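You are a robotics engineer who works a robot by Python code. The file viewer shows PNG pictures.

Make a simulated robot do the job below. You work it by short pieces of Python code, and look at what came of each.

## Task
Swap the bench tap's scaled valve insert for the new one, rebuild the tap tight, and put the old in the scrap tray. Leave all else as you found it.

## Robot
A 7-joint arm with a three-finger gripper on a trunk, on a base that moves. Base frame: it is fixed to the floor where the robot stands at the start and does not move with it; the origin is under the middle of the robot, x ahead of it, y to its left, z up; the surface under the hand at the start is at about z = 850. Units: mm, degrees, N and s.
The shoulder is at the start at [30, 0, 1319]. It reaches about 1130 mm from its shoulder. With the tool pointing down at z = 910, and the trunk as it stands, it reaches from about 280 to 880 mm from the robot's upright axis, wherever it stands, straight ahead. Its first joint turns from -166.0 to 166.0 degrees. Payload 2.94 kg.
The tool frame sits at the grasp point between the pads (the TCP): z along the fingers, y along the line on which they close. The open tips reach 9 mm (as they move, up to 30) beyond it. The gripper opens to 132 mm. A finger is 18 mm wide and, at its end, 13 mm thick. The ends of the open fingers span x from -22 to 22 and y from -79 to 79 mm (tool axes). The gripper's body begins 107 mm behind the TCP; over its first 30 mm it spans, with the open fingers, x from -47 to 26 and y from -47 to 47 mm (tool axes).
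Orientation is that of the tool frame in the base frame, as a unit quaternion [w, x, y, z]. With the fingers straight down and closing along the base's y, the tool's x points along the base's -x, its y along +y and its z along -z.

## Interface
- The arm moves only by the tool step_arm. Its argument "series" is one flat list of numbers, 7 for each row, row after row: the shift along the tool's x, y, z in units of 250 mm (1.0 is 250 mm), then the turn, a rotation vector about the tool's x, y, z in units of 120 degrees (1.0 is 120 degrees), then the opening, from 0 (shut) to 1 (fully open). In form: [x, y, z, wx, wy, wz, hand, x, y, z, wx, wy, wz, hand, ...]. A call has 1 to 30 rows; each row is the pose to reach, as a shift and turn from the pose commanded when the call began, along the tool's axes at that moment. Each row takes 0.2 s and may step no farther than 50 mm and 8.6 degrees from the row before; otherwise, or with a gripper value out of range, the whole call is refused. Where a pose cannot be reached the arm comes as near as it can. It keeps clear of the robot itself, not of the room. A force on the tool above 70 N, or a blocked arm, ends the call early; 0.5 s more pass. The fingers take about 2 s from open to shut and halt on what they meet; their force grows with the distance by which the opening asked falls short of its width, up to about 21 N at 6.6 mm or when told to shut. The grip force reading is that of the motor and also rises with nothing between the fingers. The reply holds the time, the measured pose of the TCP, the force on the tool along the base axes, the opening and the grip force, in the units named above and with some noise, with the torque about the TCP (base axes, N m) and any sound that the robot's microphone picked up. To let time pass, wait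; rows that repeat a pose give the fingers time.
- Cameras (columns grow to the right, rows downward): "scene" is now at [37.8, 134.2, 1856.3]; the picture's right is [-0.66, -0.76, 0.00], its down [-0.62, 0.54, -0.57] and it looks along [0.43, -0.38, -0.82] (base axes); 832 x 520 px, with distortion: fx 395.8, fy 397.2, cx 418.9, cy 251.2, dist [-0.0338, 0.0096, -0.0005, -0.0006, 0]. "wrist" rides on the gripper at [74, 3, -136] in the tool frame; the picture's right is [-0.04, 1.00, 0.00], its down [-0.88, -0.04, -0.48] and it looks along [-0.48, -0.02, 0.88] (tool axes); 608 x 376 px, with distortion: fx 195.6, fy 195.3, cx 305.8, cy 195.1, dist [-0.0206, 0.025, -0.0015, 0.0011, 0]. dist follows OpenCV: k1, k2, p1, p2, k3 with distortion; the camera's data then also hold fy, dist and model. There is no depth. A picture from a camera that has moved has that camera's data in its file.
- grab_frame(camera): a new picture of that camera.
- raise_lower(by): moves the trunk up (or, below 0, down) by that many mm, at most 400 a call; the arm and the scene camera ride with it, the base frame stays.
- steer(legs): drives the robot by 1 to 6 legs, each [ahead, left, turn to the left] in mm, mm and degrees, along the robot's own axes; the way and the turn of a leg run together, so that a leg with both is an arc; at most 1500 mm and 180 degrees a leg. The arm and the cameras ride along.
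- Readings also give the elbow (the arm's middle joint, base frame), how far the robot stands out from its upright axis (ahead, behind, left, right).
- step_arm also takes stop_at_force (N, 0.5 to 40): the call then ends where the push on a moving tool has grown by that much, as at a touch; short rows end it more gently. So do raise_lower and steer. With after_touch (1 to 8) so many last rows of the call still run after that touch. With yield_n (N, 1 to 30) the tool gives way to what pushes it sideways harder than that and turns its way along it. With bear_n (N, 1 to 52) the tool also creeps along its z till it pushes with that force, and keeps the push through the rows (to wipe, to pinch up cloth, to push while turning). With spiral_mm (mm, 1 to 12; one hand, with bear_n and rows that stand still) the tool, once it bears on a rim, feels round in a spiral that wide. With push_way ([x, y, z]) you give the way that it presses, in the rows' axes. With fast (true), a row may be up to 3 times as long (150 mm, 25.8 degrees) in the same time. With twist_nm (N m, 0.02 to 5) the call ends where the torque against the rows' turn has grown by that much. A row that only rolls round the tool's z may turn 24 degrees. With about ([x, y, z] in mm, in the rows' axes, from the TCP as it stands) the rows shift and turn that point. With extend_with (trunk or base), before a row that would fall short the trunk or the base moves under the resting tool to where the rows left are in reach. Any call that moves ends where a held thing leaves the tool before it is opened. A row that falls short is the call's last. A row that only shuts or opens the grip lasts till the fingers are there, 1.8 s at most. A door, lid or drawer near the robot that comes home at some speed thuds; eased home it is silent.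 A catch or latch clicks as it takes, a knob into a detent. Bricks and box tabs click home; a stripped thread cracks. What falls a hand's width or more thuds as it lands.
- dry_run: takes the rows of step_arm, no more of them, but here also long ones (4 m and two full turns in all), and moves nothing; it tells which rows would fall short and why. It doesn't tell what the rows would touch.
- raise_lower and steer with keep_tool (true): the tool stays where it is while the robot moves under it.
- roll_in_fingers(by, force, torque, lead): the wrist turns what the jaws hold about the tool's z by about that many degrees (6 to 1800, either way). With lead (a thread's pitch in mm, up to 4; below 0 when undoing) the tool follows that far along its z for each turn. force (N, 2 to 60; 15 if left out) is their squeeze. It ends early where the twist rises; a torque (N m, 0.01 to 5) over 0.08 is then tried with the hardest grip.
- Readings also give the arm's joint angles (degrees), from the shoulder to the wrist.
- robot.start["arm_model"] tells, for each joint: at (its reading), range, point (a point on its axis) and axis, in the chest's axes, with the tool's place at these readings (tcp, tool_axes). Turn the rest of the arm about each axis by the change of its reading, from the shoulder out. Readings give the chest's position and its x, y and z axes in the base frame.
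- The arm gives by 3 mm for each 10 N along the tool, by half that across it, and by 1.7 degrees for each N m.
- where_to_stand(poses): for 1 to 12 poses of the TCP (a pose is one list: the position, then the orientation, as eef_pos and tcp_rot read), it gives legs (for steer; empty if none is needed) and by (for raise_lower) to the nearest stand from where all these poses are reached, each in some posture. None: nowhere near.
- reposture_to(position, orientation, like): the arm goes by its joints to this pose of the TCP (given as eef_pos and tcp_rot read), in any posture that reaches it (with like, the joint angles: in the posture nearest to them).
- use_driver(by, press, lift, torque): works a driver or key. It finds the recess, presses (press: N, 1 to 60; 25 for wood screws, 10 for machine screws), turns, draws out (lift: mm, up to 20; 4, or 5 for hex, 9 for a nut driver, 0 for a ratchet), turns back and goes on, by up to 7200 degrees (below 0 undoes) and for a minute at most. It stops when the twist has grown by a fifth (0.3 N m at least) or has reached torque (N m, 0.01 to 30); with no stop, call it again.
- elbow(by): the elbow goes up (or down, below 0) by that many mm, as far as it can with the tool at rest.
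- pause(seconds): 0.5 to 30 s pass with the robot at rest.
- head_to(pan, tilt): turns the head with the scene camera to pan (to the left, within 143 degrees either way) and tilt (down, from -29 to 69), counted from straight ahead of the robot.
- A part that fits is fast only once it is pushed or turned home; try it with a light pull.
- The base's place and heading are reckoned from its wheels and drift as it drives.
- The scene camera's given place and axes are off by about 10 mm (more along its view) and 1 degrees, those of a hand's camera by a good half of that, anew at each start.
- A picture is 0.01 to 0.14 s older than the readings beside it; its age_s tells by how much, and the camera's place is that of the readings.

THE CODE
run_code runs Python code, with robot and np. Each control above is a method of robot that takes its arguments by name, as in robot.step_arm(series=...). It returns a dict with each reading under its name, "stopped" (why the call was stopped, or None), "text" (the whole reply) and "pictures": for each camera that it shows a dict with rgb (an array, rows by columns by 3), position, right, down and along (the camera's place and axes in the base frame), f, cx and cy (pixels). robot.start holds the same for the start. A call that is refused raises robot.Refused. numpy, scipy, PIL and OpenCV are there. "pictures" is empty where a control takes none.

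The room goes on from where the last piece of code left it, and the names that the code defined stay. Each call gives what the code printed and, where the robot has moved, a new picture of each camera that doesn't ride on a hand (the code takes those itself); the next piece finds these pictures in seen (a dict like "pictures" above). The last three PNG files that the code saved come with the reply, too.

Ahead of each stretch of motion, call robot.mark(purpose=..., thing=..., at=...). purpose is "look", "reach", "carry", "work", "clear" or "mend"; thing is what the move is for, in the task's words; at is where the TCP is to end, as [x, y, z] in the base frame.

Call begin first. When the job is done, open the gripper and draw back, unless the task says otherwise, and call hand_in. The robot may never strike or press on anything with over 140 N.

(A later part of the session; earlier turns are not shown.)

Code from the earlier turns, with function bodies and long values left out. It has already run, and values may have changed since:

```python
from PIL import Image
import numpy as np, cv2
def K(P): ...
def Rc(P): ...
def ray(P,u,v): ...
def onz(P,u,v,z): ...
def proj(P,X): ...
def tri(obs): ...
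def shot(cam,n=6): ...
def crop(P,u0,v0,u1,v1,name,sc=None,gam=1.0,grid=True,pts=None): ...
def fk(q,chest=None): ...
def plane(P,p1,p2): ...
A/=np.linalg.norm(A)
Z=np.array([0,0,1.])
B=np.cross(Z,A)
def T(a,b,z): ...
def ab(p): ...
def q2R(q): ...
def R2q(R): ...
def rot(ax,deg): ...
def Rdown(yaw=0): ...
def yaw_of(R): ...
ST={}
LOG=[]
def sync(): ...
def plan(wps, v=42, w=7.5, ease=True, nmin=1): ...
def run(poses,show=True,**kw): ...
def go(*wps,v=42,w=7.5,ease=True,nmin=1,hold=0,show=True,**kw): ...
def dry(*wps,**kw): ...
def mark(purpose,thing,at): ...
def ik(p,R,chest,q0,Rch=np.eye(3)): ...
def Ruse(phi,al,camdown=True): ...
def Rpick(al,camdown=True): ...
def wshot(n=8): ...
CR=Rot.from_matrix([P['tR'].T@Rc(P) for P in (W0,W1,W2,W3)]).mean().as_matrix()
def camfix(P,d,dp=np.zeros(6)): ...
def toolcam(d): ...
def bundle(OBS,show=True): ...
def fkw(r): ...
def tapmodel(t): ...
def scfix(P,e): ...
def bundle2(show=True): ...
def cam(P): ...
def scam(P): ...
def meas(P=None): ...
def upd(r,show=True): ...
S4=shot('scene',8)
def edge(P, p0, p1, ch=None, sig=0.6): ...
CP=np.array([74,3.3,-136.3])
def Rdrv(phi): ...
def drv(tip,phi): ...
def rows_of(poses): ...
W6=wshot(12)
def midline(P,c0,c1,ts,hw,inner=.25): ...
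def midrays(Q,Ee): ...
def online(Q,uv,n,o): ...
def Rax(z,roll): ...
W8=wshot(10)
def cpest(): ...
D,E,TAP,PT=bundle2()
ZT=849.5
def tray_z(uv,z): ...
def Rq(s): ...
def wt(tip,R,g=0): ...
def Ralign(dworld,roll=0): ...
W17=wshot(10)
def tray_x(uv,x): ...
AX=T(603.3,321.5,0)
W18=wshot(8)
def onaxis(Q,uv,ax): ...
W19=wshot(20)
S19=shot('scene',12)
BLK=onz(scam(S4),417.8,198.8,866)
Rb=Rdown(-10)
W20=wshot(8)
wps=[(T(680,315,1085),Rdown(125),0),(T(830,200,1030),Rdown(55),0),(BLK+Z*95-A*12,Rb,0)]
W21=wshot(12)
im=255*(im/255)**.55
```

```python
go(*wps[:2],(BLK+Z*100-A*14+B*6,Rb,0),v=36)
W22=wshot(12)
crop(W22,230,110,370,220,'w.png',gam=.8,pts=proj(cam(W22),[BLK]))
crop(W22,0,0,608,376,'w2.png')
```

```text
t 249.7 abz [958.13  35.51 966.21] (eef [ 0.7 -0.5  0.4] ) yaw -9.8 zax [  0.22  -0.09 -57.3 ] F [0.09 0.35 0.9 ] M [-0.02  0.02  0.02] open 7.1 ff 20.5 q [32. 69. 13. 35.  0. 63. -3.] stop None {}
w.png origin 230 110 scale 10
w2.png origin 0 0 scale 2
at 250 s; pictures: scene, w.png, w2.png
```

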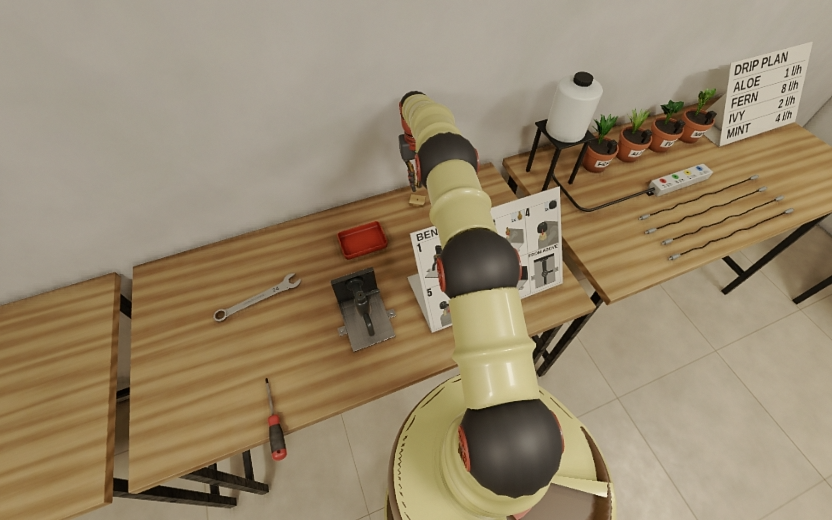

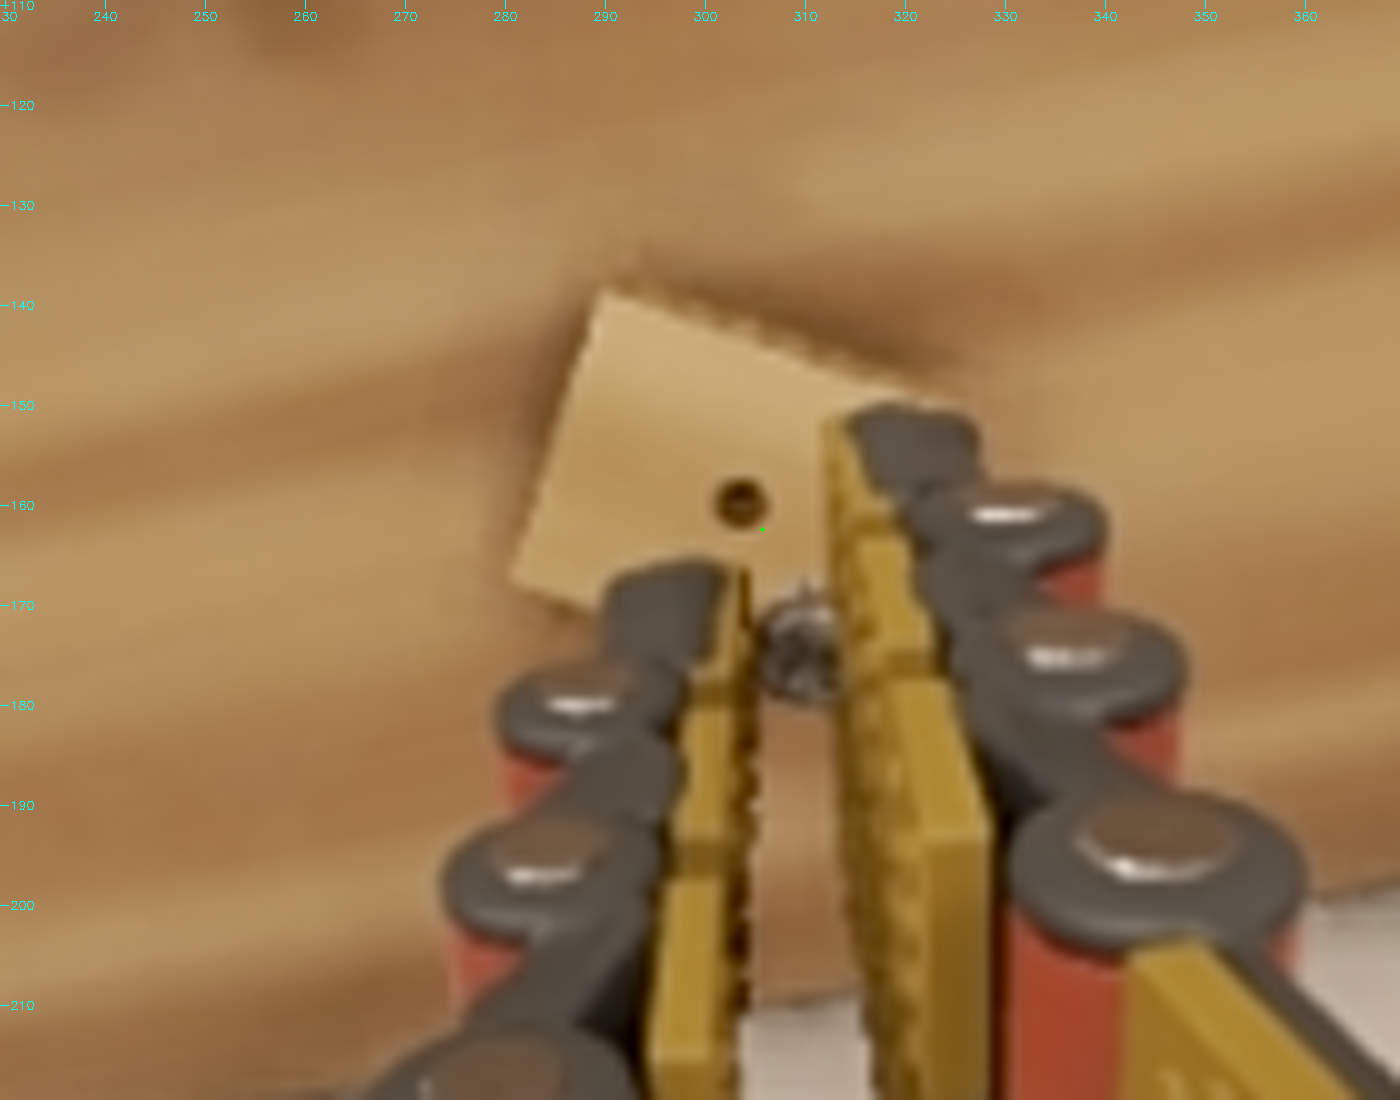

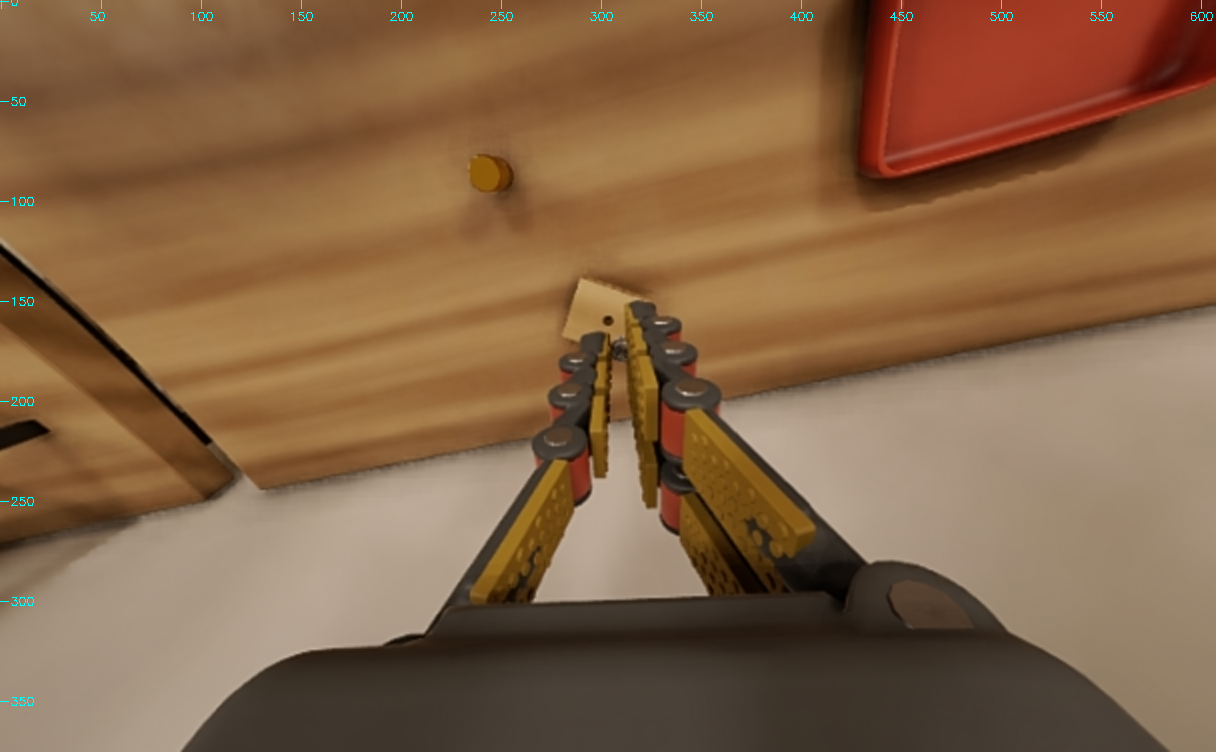

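```python
Q=cam(W22)
X,e=tri([(Q,303.6,159.8),(scam(S4),417.8,198.8)]);print(ab(X),e)
print(ab(onaxis(cam(W8),(326,106.4),X)),ab(onaxis(cam(W8),(326,109.4),X)),ab(onaxis(cam(W6),(313.8,293.2),X)))
Xi,e=tri([(Q,242.4,86.2),(scam(S4),440.3,211.7),(cam(W8),345.1,102)]);print('insert top',ab(Xi),e)
crop(W22,220,65,270,110,'w.png',gam=.8)
crop(W22,295,150,325,190,'w2.png',gam=.7)
```

```text
[967.5   30.02 870.63] [array([1.33, 0.29]), array([0.5 , 0.04])]
[962.64  23.96 861.31] [962.66  23.99 848.32] [965.78  28.74 867.35]
insert top [875.78 -13.56 879.7 ] [array([1.02, 1.83]), array([0.37, 0.67]), array([-0.05, -0.4 ])]
w.png origin 220 65 scale 24
w2.png origin 295 150 scale 27
at 250 s; pictures: w.png, w2.png
```

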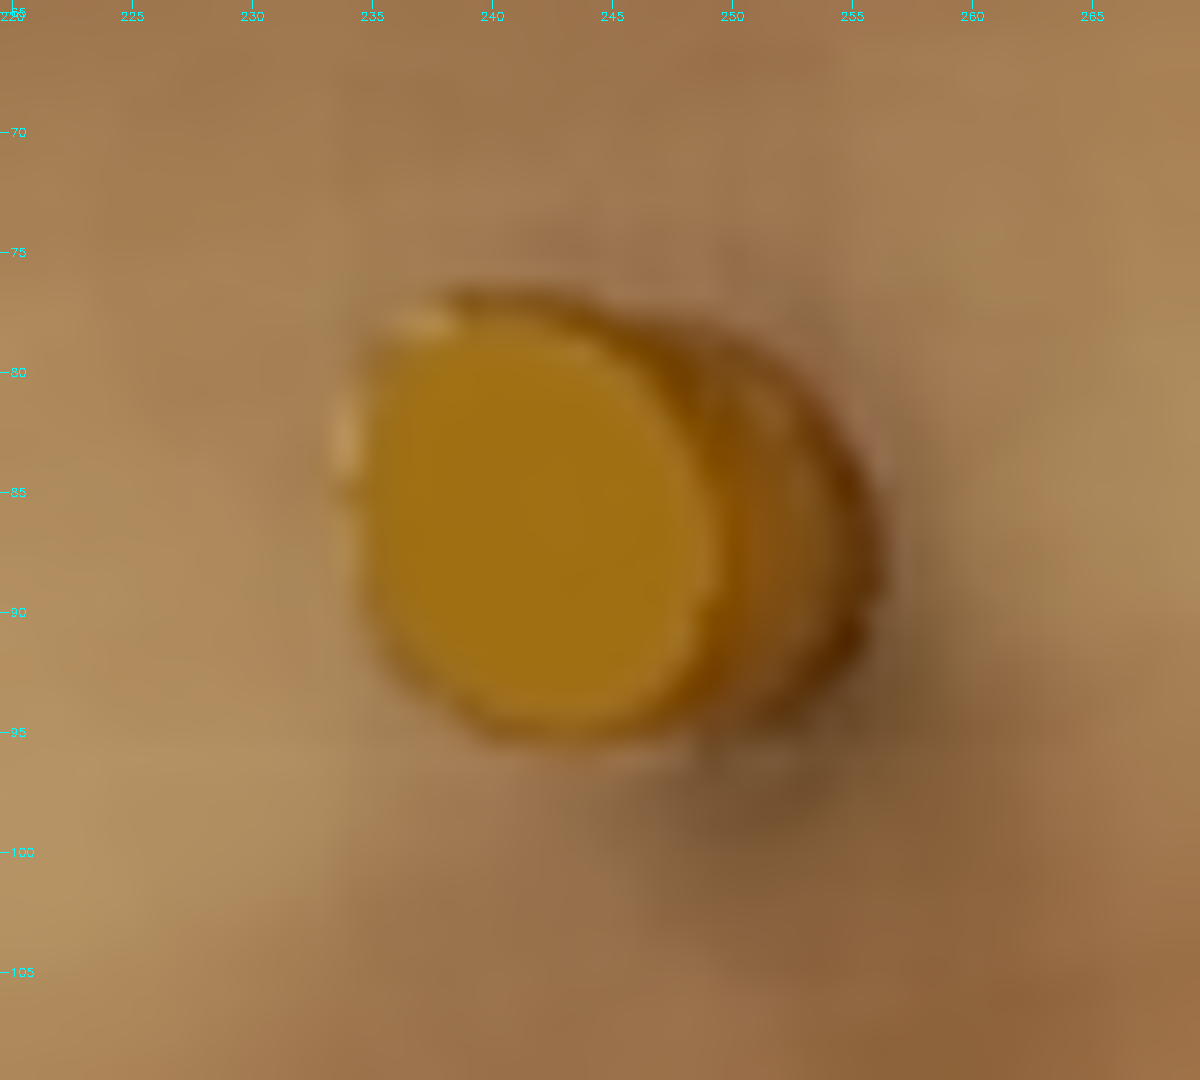

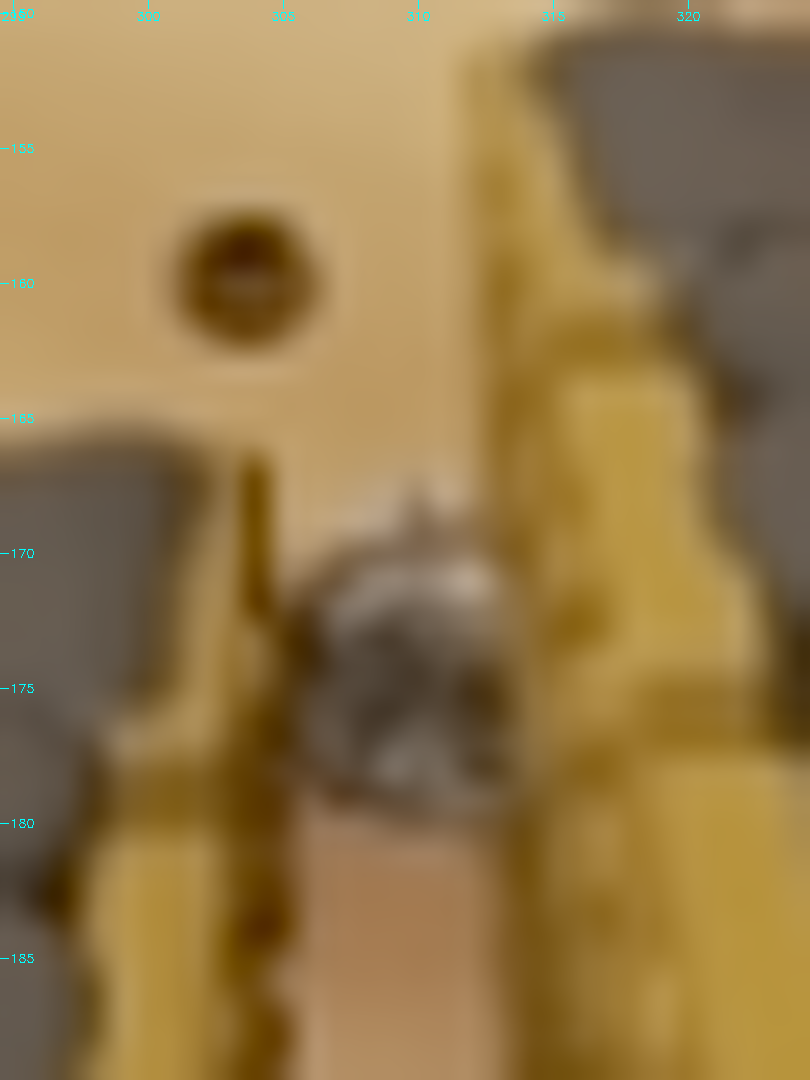

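```python
STIP=np.array([0,1.5,40.])
H=onz(Q,303.6,159.8,863);print(ab(H))
sync()
go((H+Z*14-Rb@STIP,Rb,0),v=20)
W23=wshot(12)
crop(W23,270,130,340,200,'w.png',gam=.8,pts=proj(cam(W23),[H,ST['p']+ST['R']@STIP]))
```

```text
[969.28  27.87 863.  ]
t 251.1 abz [970.25  26.62 915.66] (eef [-0.7 -1.4 -0.5] ) yaw -9.9 zax [ -0.1    0.02 -57.3 ] F [-1.28  0.6  -0.3 ] M [-0.02 -0.02  0.03] open 7.1 ff 21.1 q [33. 80.  8. 26.  0. 66. -3.] stop None {}
w.png origin 270 130 scale 15
at 251 s; pictures: scene, w.png
```

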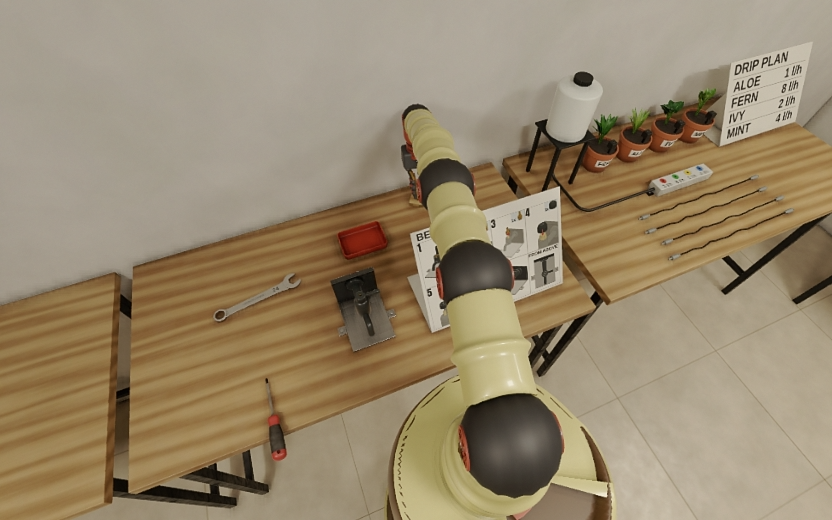

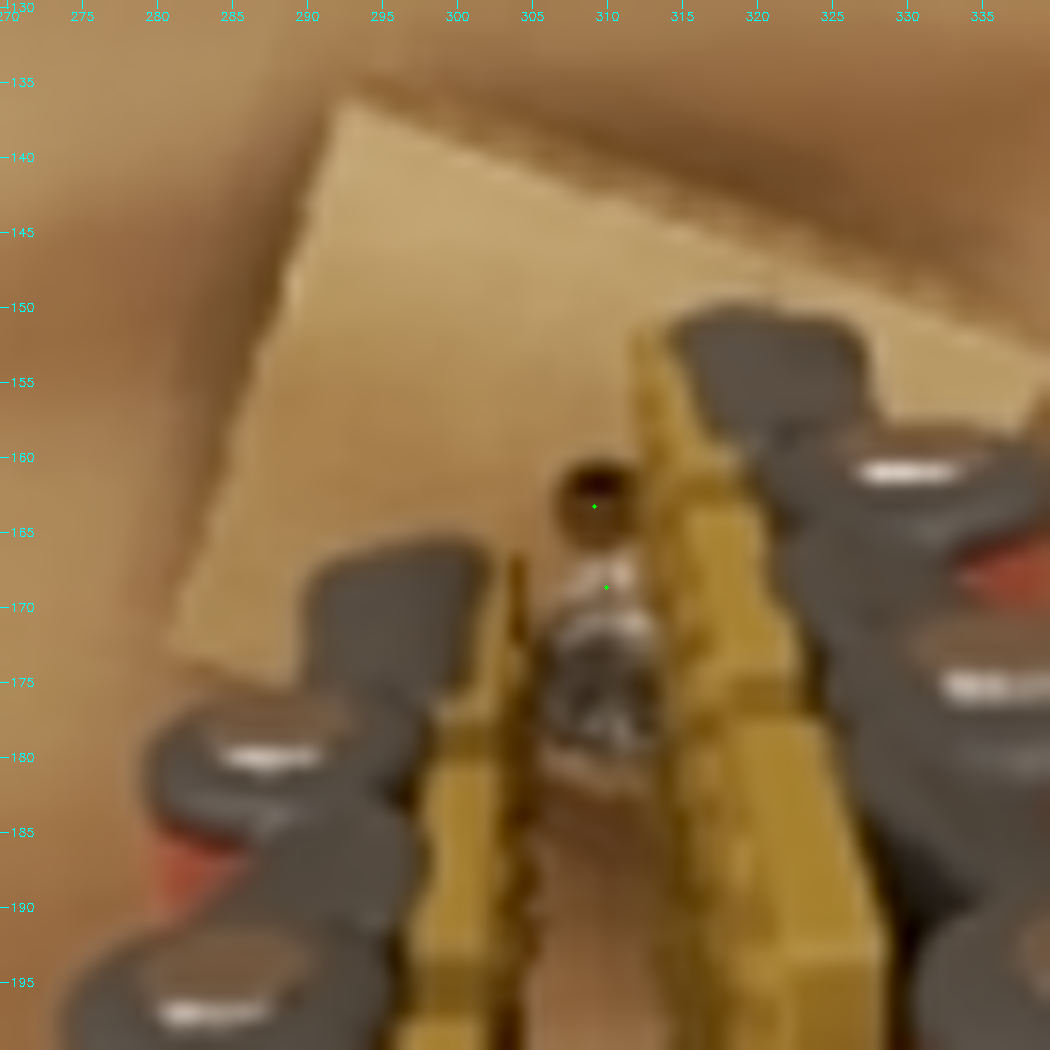

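```python
H=onz(cam(W23),309.6,163.3,863);print(ab(H),ab(tri([(cam(W22),290,138.3),(cam(W23),292.3,135.8)])[0]))
sync()
p0=H-Rb@np.array([0,1.3,0]);p0[2]=0
r=run([(p0+Z*h,Rb,0) for h in (912,908,905.5,903.5,901.5,899.5,897.5,896,894.5,893.5,892.5,891.5,890.5,889.5,888.5)],stop_at_force=2.2)
W24=wshot(12)
crop(W24,270,130,340,200,'w.png',gam=.8,pts=proj(cam(W24),[H,ST['p']+ST['R']@STIP]))
```

```text
[969.43  28.31 863.  ] [935.37  19.61 878.89]
t 254.5 abz [969.3   25.68 891.48] (eef [1.8 0.5 1.4] ) yaw -10.3 zax [ -0.17   0.04 -57.3 ] F [-0.8   0.46  0.8 ] M [ 0.01  0.01 -0.03] open 7.1 ff 20.7 q [33. 84.  6. 24.  0. 66. -3.] stop stopped in row 15: the force on the tool changed by as much as was asked; the commanded pose now lies on the row's line, as far along as the tool got {'stopped in row 15': "the force on the tool changed by as much as was asked; the commanded pose now lies on the row's line, as far along as the tool got"}
w.png origin 270 130 scale 15
at 254 s; pictures: scene, w.png
```

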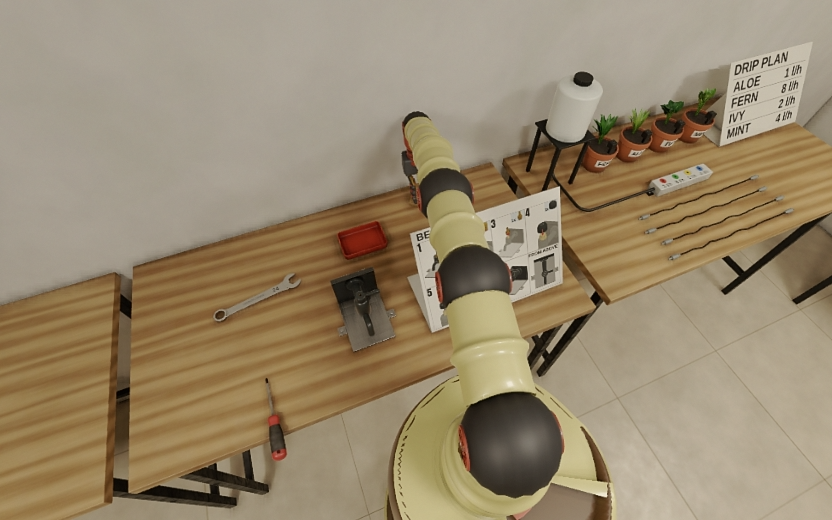

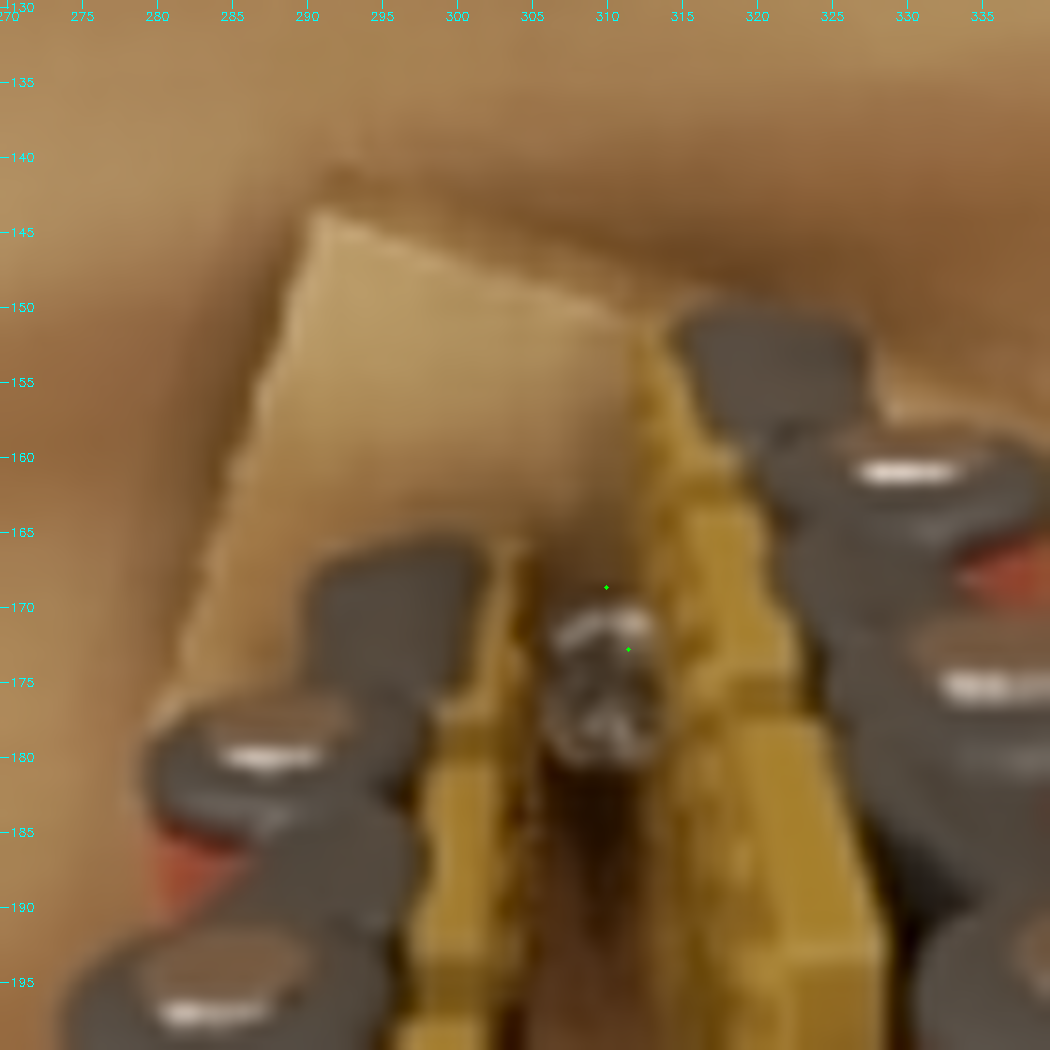

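```python
SCPUT=(ST['p'].copy(),ST['R'].copy())
mark('clear','lever screw',ST['p']+Z*40)
p=ST['cp']+Z*.6
run([(p,ST['cR'],18),(p,ST['cR'],18)])
W25=wshot(10)
go((ST['cp']+Z*30,None,24),v=15)
W26=wshot(10)
crop(W25,270,130,340,200,'w.png',gam=.8)
crop(W26,270,130,340,200,'w2.png',gam=.8)
```

```text
t 256.1 abz [967.53  26.79 892.53] (eef [ 1.  -0.4 -0. ] ) yaw -10.4 zax [ -0.34   0.12 -57.3 ] F [-0.47 -0.17  0.2 ] M [ 0.02  0.02 -0.02] open 17.5 ff 0.1 q [33. 84.  6. 24.  0. 65. -3.] stop None {}
t 257.3 abz [967.67  26.77 923.2 ] (eef [-0.1 -0.6 -0.4] ) yaw -10.4 zax [  0.08  -0.02 -57.3 ] F [-0.02 -0.54 -0.5 ] M [-0.01  0.01 -0.04] open 23.7 ff 0.0 q [32. 78.  9. 28.  0. 64. -3.] stop None {}
w.png origin 270 130 scale 15
w2.png origin 270 130 scale 15
at 257 s; pictures: scene, w.png, w2.png
```

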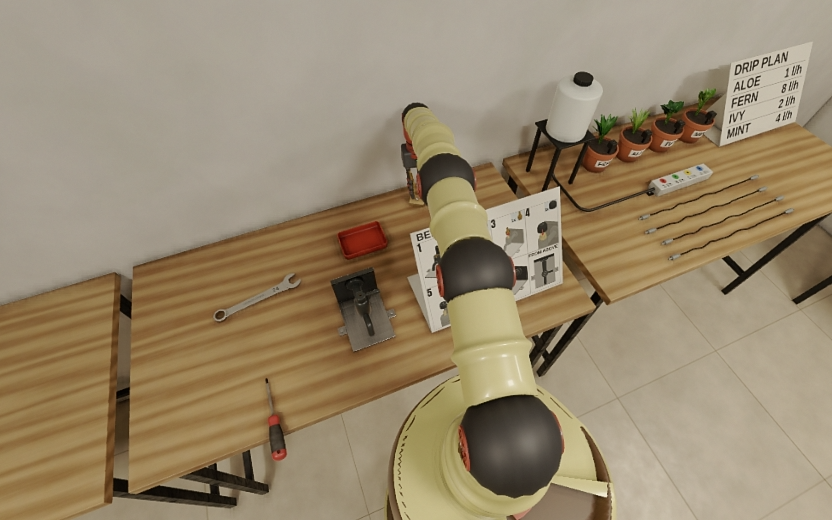

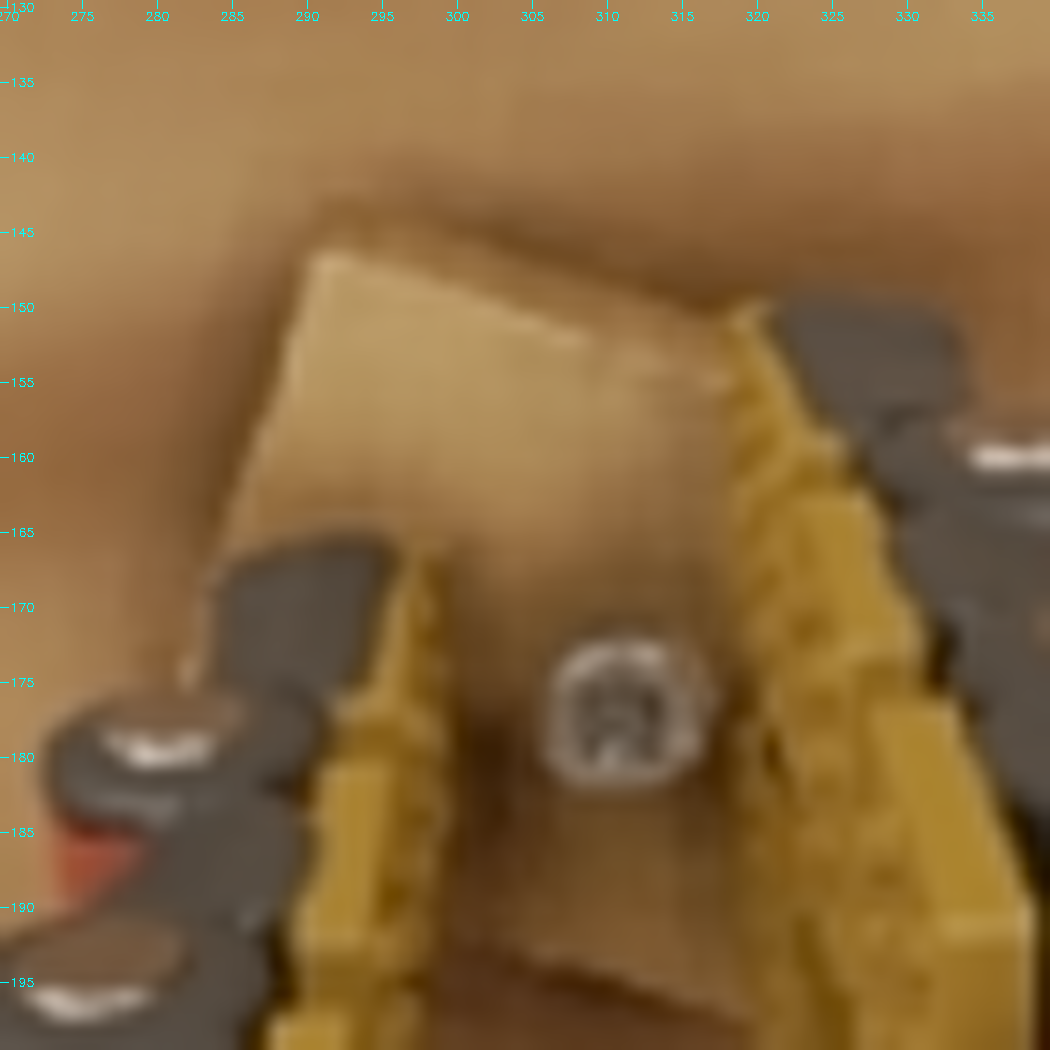

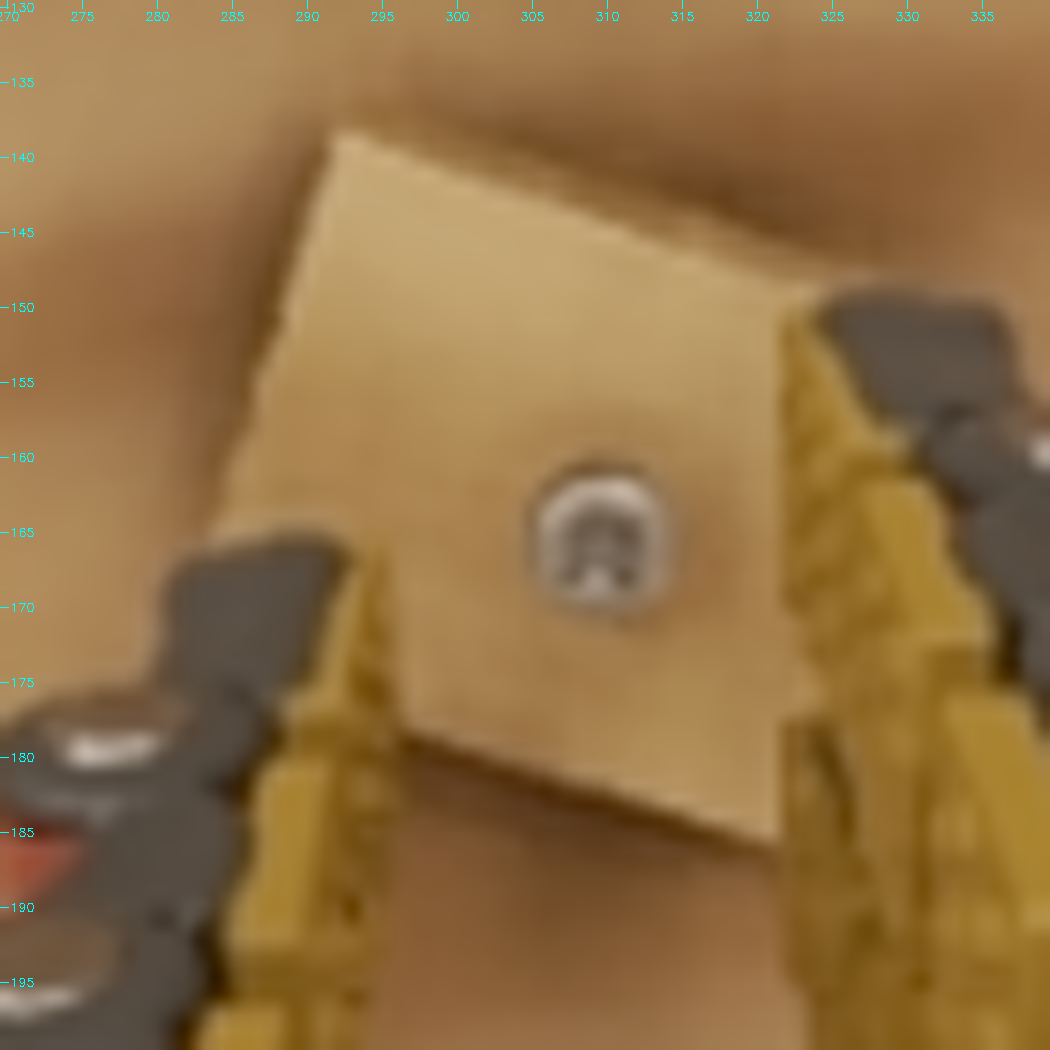

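```python
SCH=tri([(cam(W26),309.6,165.8),(cam(W25),311.2,177.2)])[0];print(ab(onz(cam(W26),309.6,165.8,865)),ab(onz(cam(W25),311.2,177.2,865)))
for nme,uv in (('hubtop',(323,50)),('hubbot',(323,61)),('bar',(329,55.8)),('bodybot',(323,95)),('pipe',(315,89.3))): print(nme,ab(onaxis(cam(W8),uv,AX)))
Rl=Rdown(-90)
wps=[(T(900,130,985),Rdown(-25),34),(T(720,300,1065),Rdown(-65),42),(AX+Z*1052,Rl,42)]
dry(*wps)
mark('reach','lever',AX+Z*1016)
go(*wps)
W27=wshot(10)
crop(W27,260,110,360,210,'w.png',gam=.7,pts=proj(cam(W27),[AX+Z*1005.8]))
```

```text
[971.75  27.52 865.  ] [971.46  28.35 865.  ]
hubtop [ 602.75  320.79 1007.26]
hubbot [602.84 320.91 986.83]
bar [594.15 310.37 995.7 ]
bodybot [603.2  321.37 917.11]
pipe [614.56 337.06 930.55]
15 every row is in reach
t 261.4 abz [ 600.55  323.11 1054.33] (eef [ 2.4 -0.4  0.5] ) yaw -89.8 zax [  0.05  -0.03 -57.3 ] F [ 0.46  0.48 -0.5 ] M [-0.    0.01  0.  ] open 42.1 ff 0.1 q [  7.   6.  42. 101.  -0.  30. 103.] stop None {}
w.png origin 260 110 scale 11
at 261 s; pictures: scene, w.png
```

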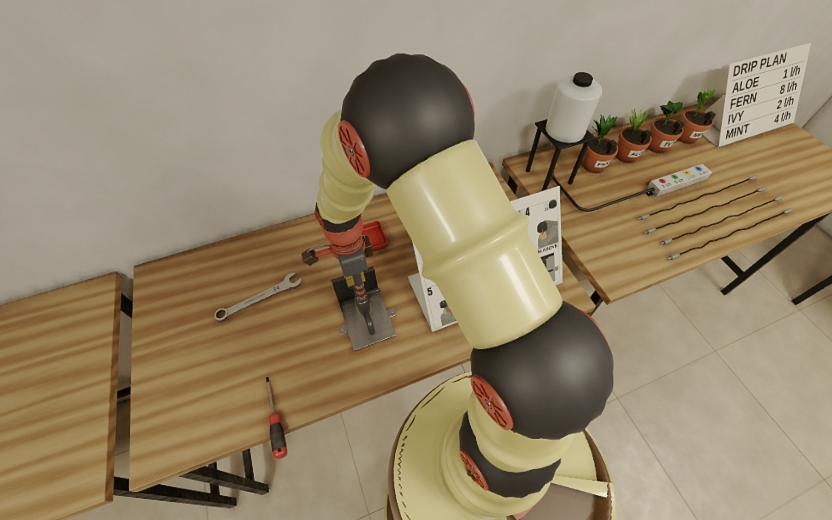

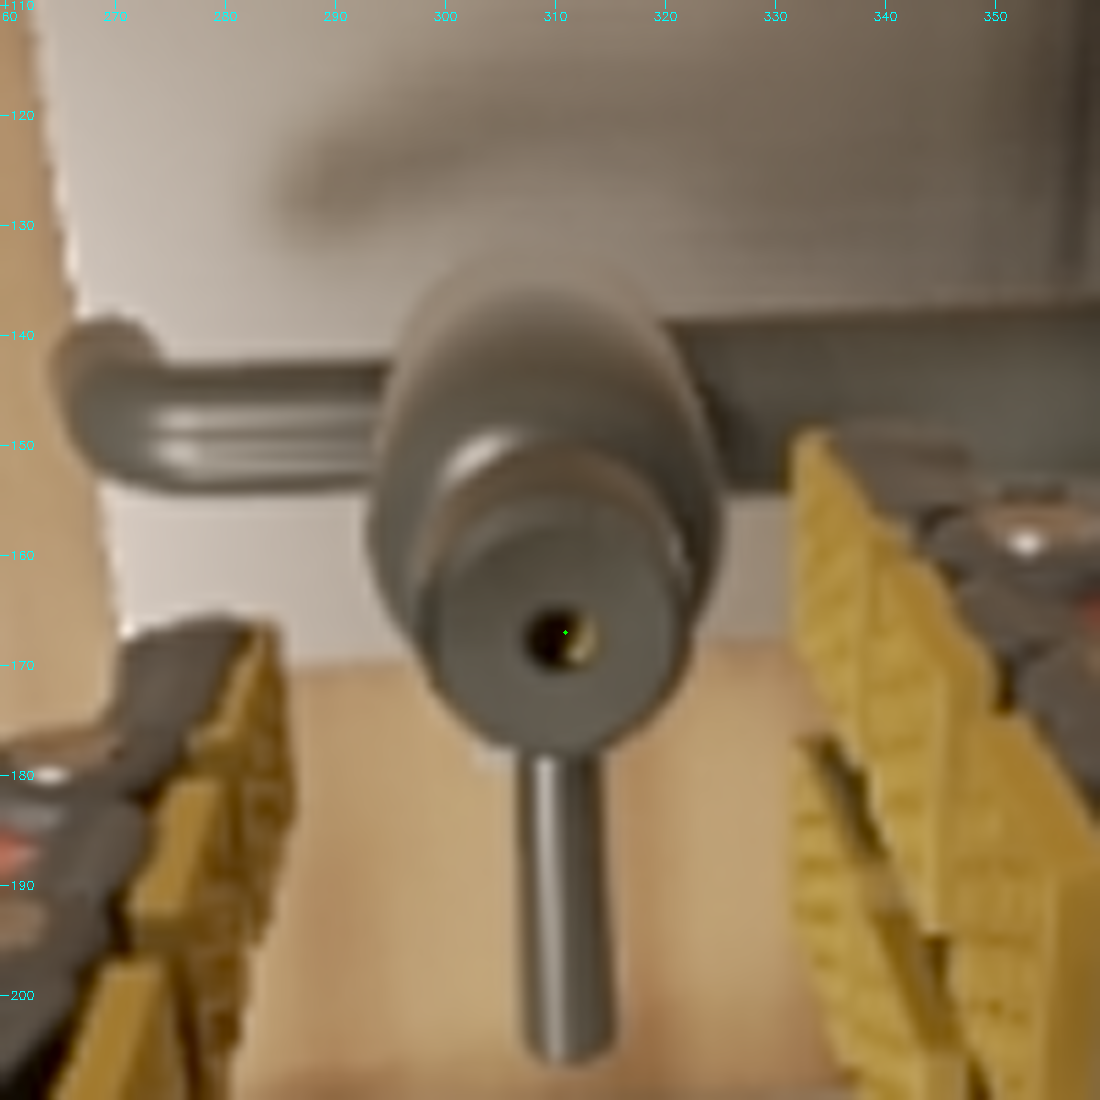

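```python
print(ab(onz(cam(W27),310.4,167.7,1005.8)))
sync()
def moveto(p,R,g,tol=.45,v=14,tries=1,**kw):
    # short move, rebased on the measured pose
    sync();return go((p,R,g),v=v,**kw)
pg=AX+Z*1018.8-Rl[:,1]*0.5
moveto(pg,Rl,34)
e=pg-ST['p'];p=ST['cp']+e*0.8
run([(p,Rl,32),(p,Rl,0),(p,Rl,0)])
LEVGRIP=(ST['p'].copy(),ST['R'].copy());W28=wshot(8)
mark('carry','lever',T(530,480,882))
r=go((ST['cp']+Z*26,Rl,0),v=4,stop_at_force=20)
W29=wshot(10)
crop(W28,270,130,350,225,'w.png',gam=.7)
crop(W29,270,130,350,225,'w2.png',gam=.7)
```

```text
[ 602.72  320.78 1005.8 ]
t 263.8 abz [ 603.34  321.88 1016.03] (eef [ 2.2 -3.3  0.1] ) yaw -90.2 zax [ -0.29   0.07 -57.3 ] F [-0.42  0.28  0.1 ] M [ 0.   -0.03  0.02] open 34.0 ff 0.4 q [  7.  10.  44.  99.   0.  27. 102.] stop None {}
t 264.8 abz [ 602.08  318.95 1017.6 ] (eef [2.4 1.5 0.9] ) yaw -90.1 zax [ -0.25   0.01 -57.3 ] F [ 0.16 -0.15 -0.7 ] M [-0.03  0.02  0.  ] open 25.1 ff 21.1 q [  7.  10.  44. 100.   0.  27. 102.] stop None {'mean force': [0.01, 0.27, -0.05]}
t 267.1 abz [ 603.64  320.01 1046.03] (eef [ 1.   0.7 -0.1] ) yaw -90.2 zax [ -0.18  -0.01 -57.3 ] F [ 0.76 -0.05 -1.  ] M [ 0.01 -0.02  0.  ] open 25.1 ff 20.9 q [  7.   7.  42. 101.   0.  30. 102.] stop None {}
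w.png origin 270 130 scale 11
w2.png origin 270 130 scale 11
at 267 s; pictures: scene, w.png, w2.png
```

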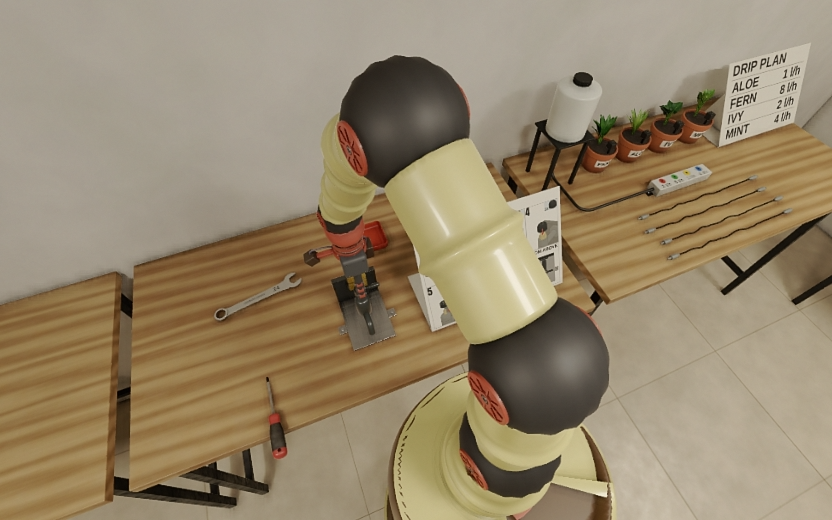

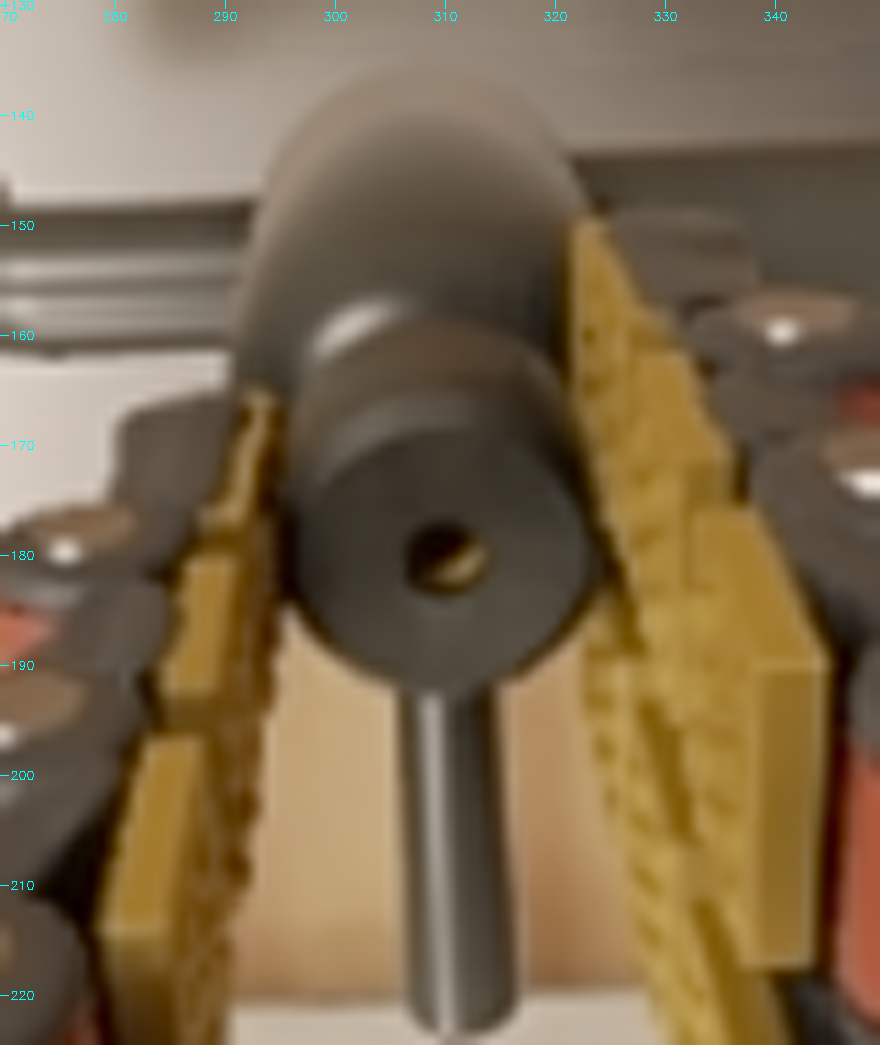

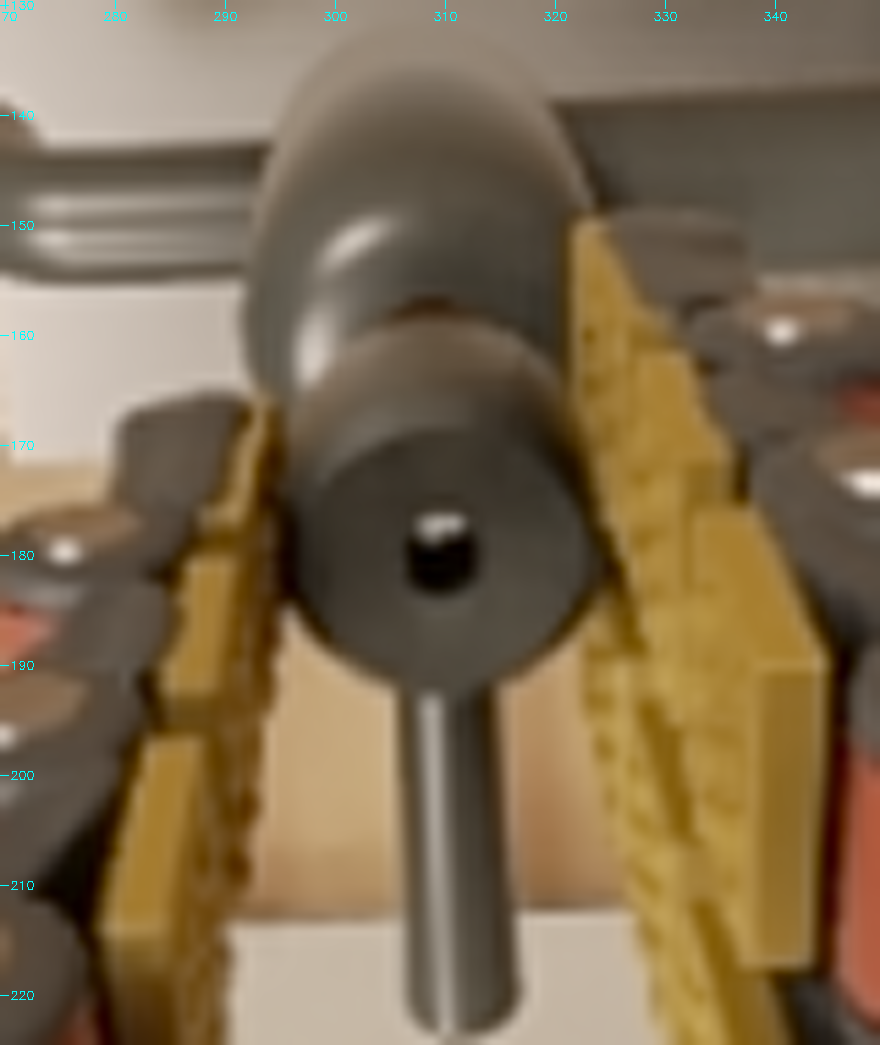

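```python
for nme,P,vp,vs in (('27',W27,138.6,142.7),('28',W28,143.6,148.2),('29',W29,138.6,143)):
    Q=cam(P);e1=edge(P,(332,vp-3),(332,vp+3));e2=edge(P,(282,vs-3),(282,vs+3))
    v=145 if nme!='28' else 142
    l=edge(P,(288,146),(298,146),ch=[1,1,1]) if nme!='28' else edge(P,(290,144),(298,144),ch=[1,1,1])
    print(nme,ab(meas(P)[0]),'pipe',e1,ab(onz(Q,*e1,927))[1].round(2),'spout',e2,ab(onz(Q,*e2,928))[1].round(2))
for l in LOG[-4:]: print(ab(fkw(l)[0]),ab(l['eef_pos']),ab(l['cam']-(l['camR']@CR.T)@CP))
crop(W28,150,40,470,260,'w.png',gam=.8,pts=proj(cam(W28),[PT[k] for k in ('FL','FR','iL','iR','fL','rL','fR','rR','tL','tR')]))
crop(W29,150,40,470,260,'w2.png',gam=.8,pts=proj(cam(W29),[PT[k] for k in ('FL','FR','iL','iR','fL','rL','fR','rR','tL','tR')]))
```

```text
27 [ 600.55  323.11 1054.33] pipe [332.  137.9] 331.9 spout [282.  142.4] 329.47
28 [ 602.08  318.95 1017.6 ] pipe [332.  142.9] 330.28 spout [282. 148.] 327.64
29 [ 603.64  320.01 1046.03] pipe [332.  137.9] 330.51 spout [282.  142.8] 328.08
[ 599.57  321.76 1057.27] [ 602.92  322.75 1054.8 ] [ 600.55  323.11 1054.33]
[ 601.8   320.8  1019.36] [ 605.57  318.6  1016.1 ] [ 603.34  321.88 1016.03]
[ 600.82  319.53 1021.38] [ 604.49  320.44 1018.5 ] [ 602.08  318.95 1017.6 ]
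[ 600.88  319.71 1048.66] [ 604.61  320.7  1045.9 ] [ 603.64  320.01 1046.03]
w.png origin 150 40 scale 4
w2.png origin 150 40 scale 4
at 267 s; pictures: w.png, w2.png
```

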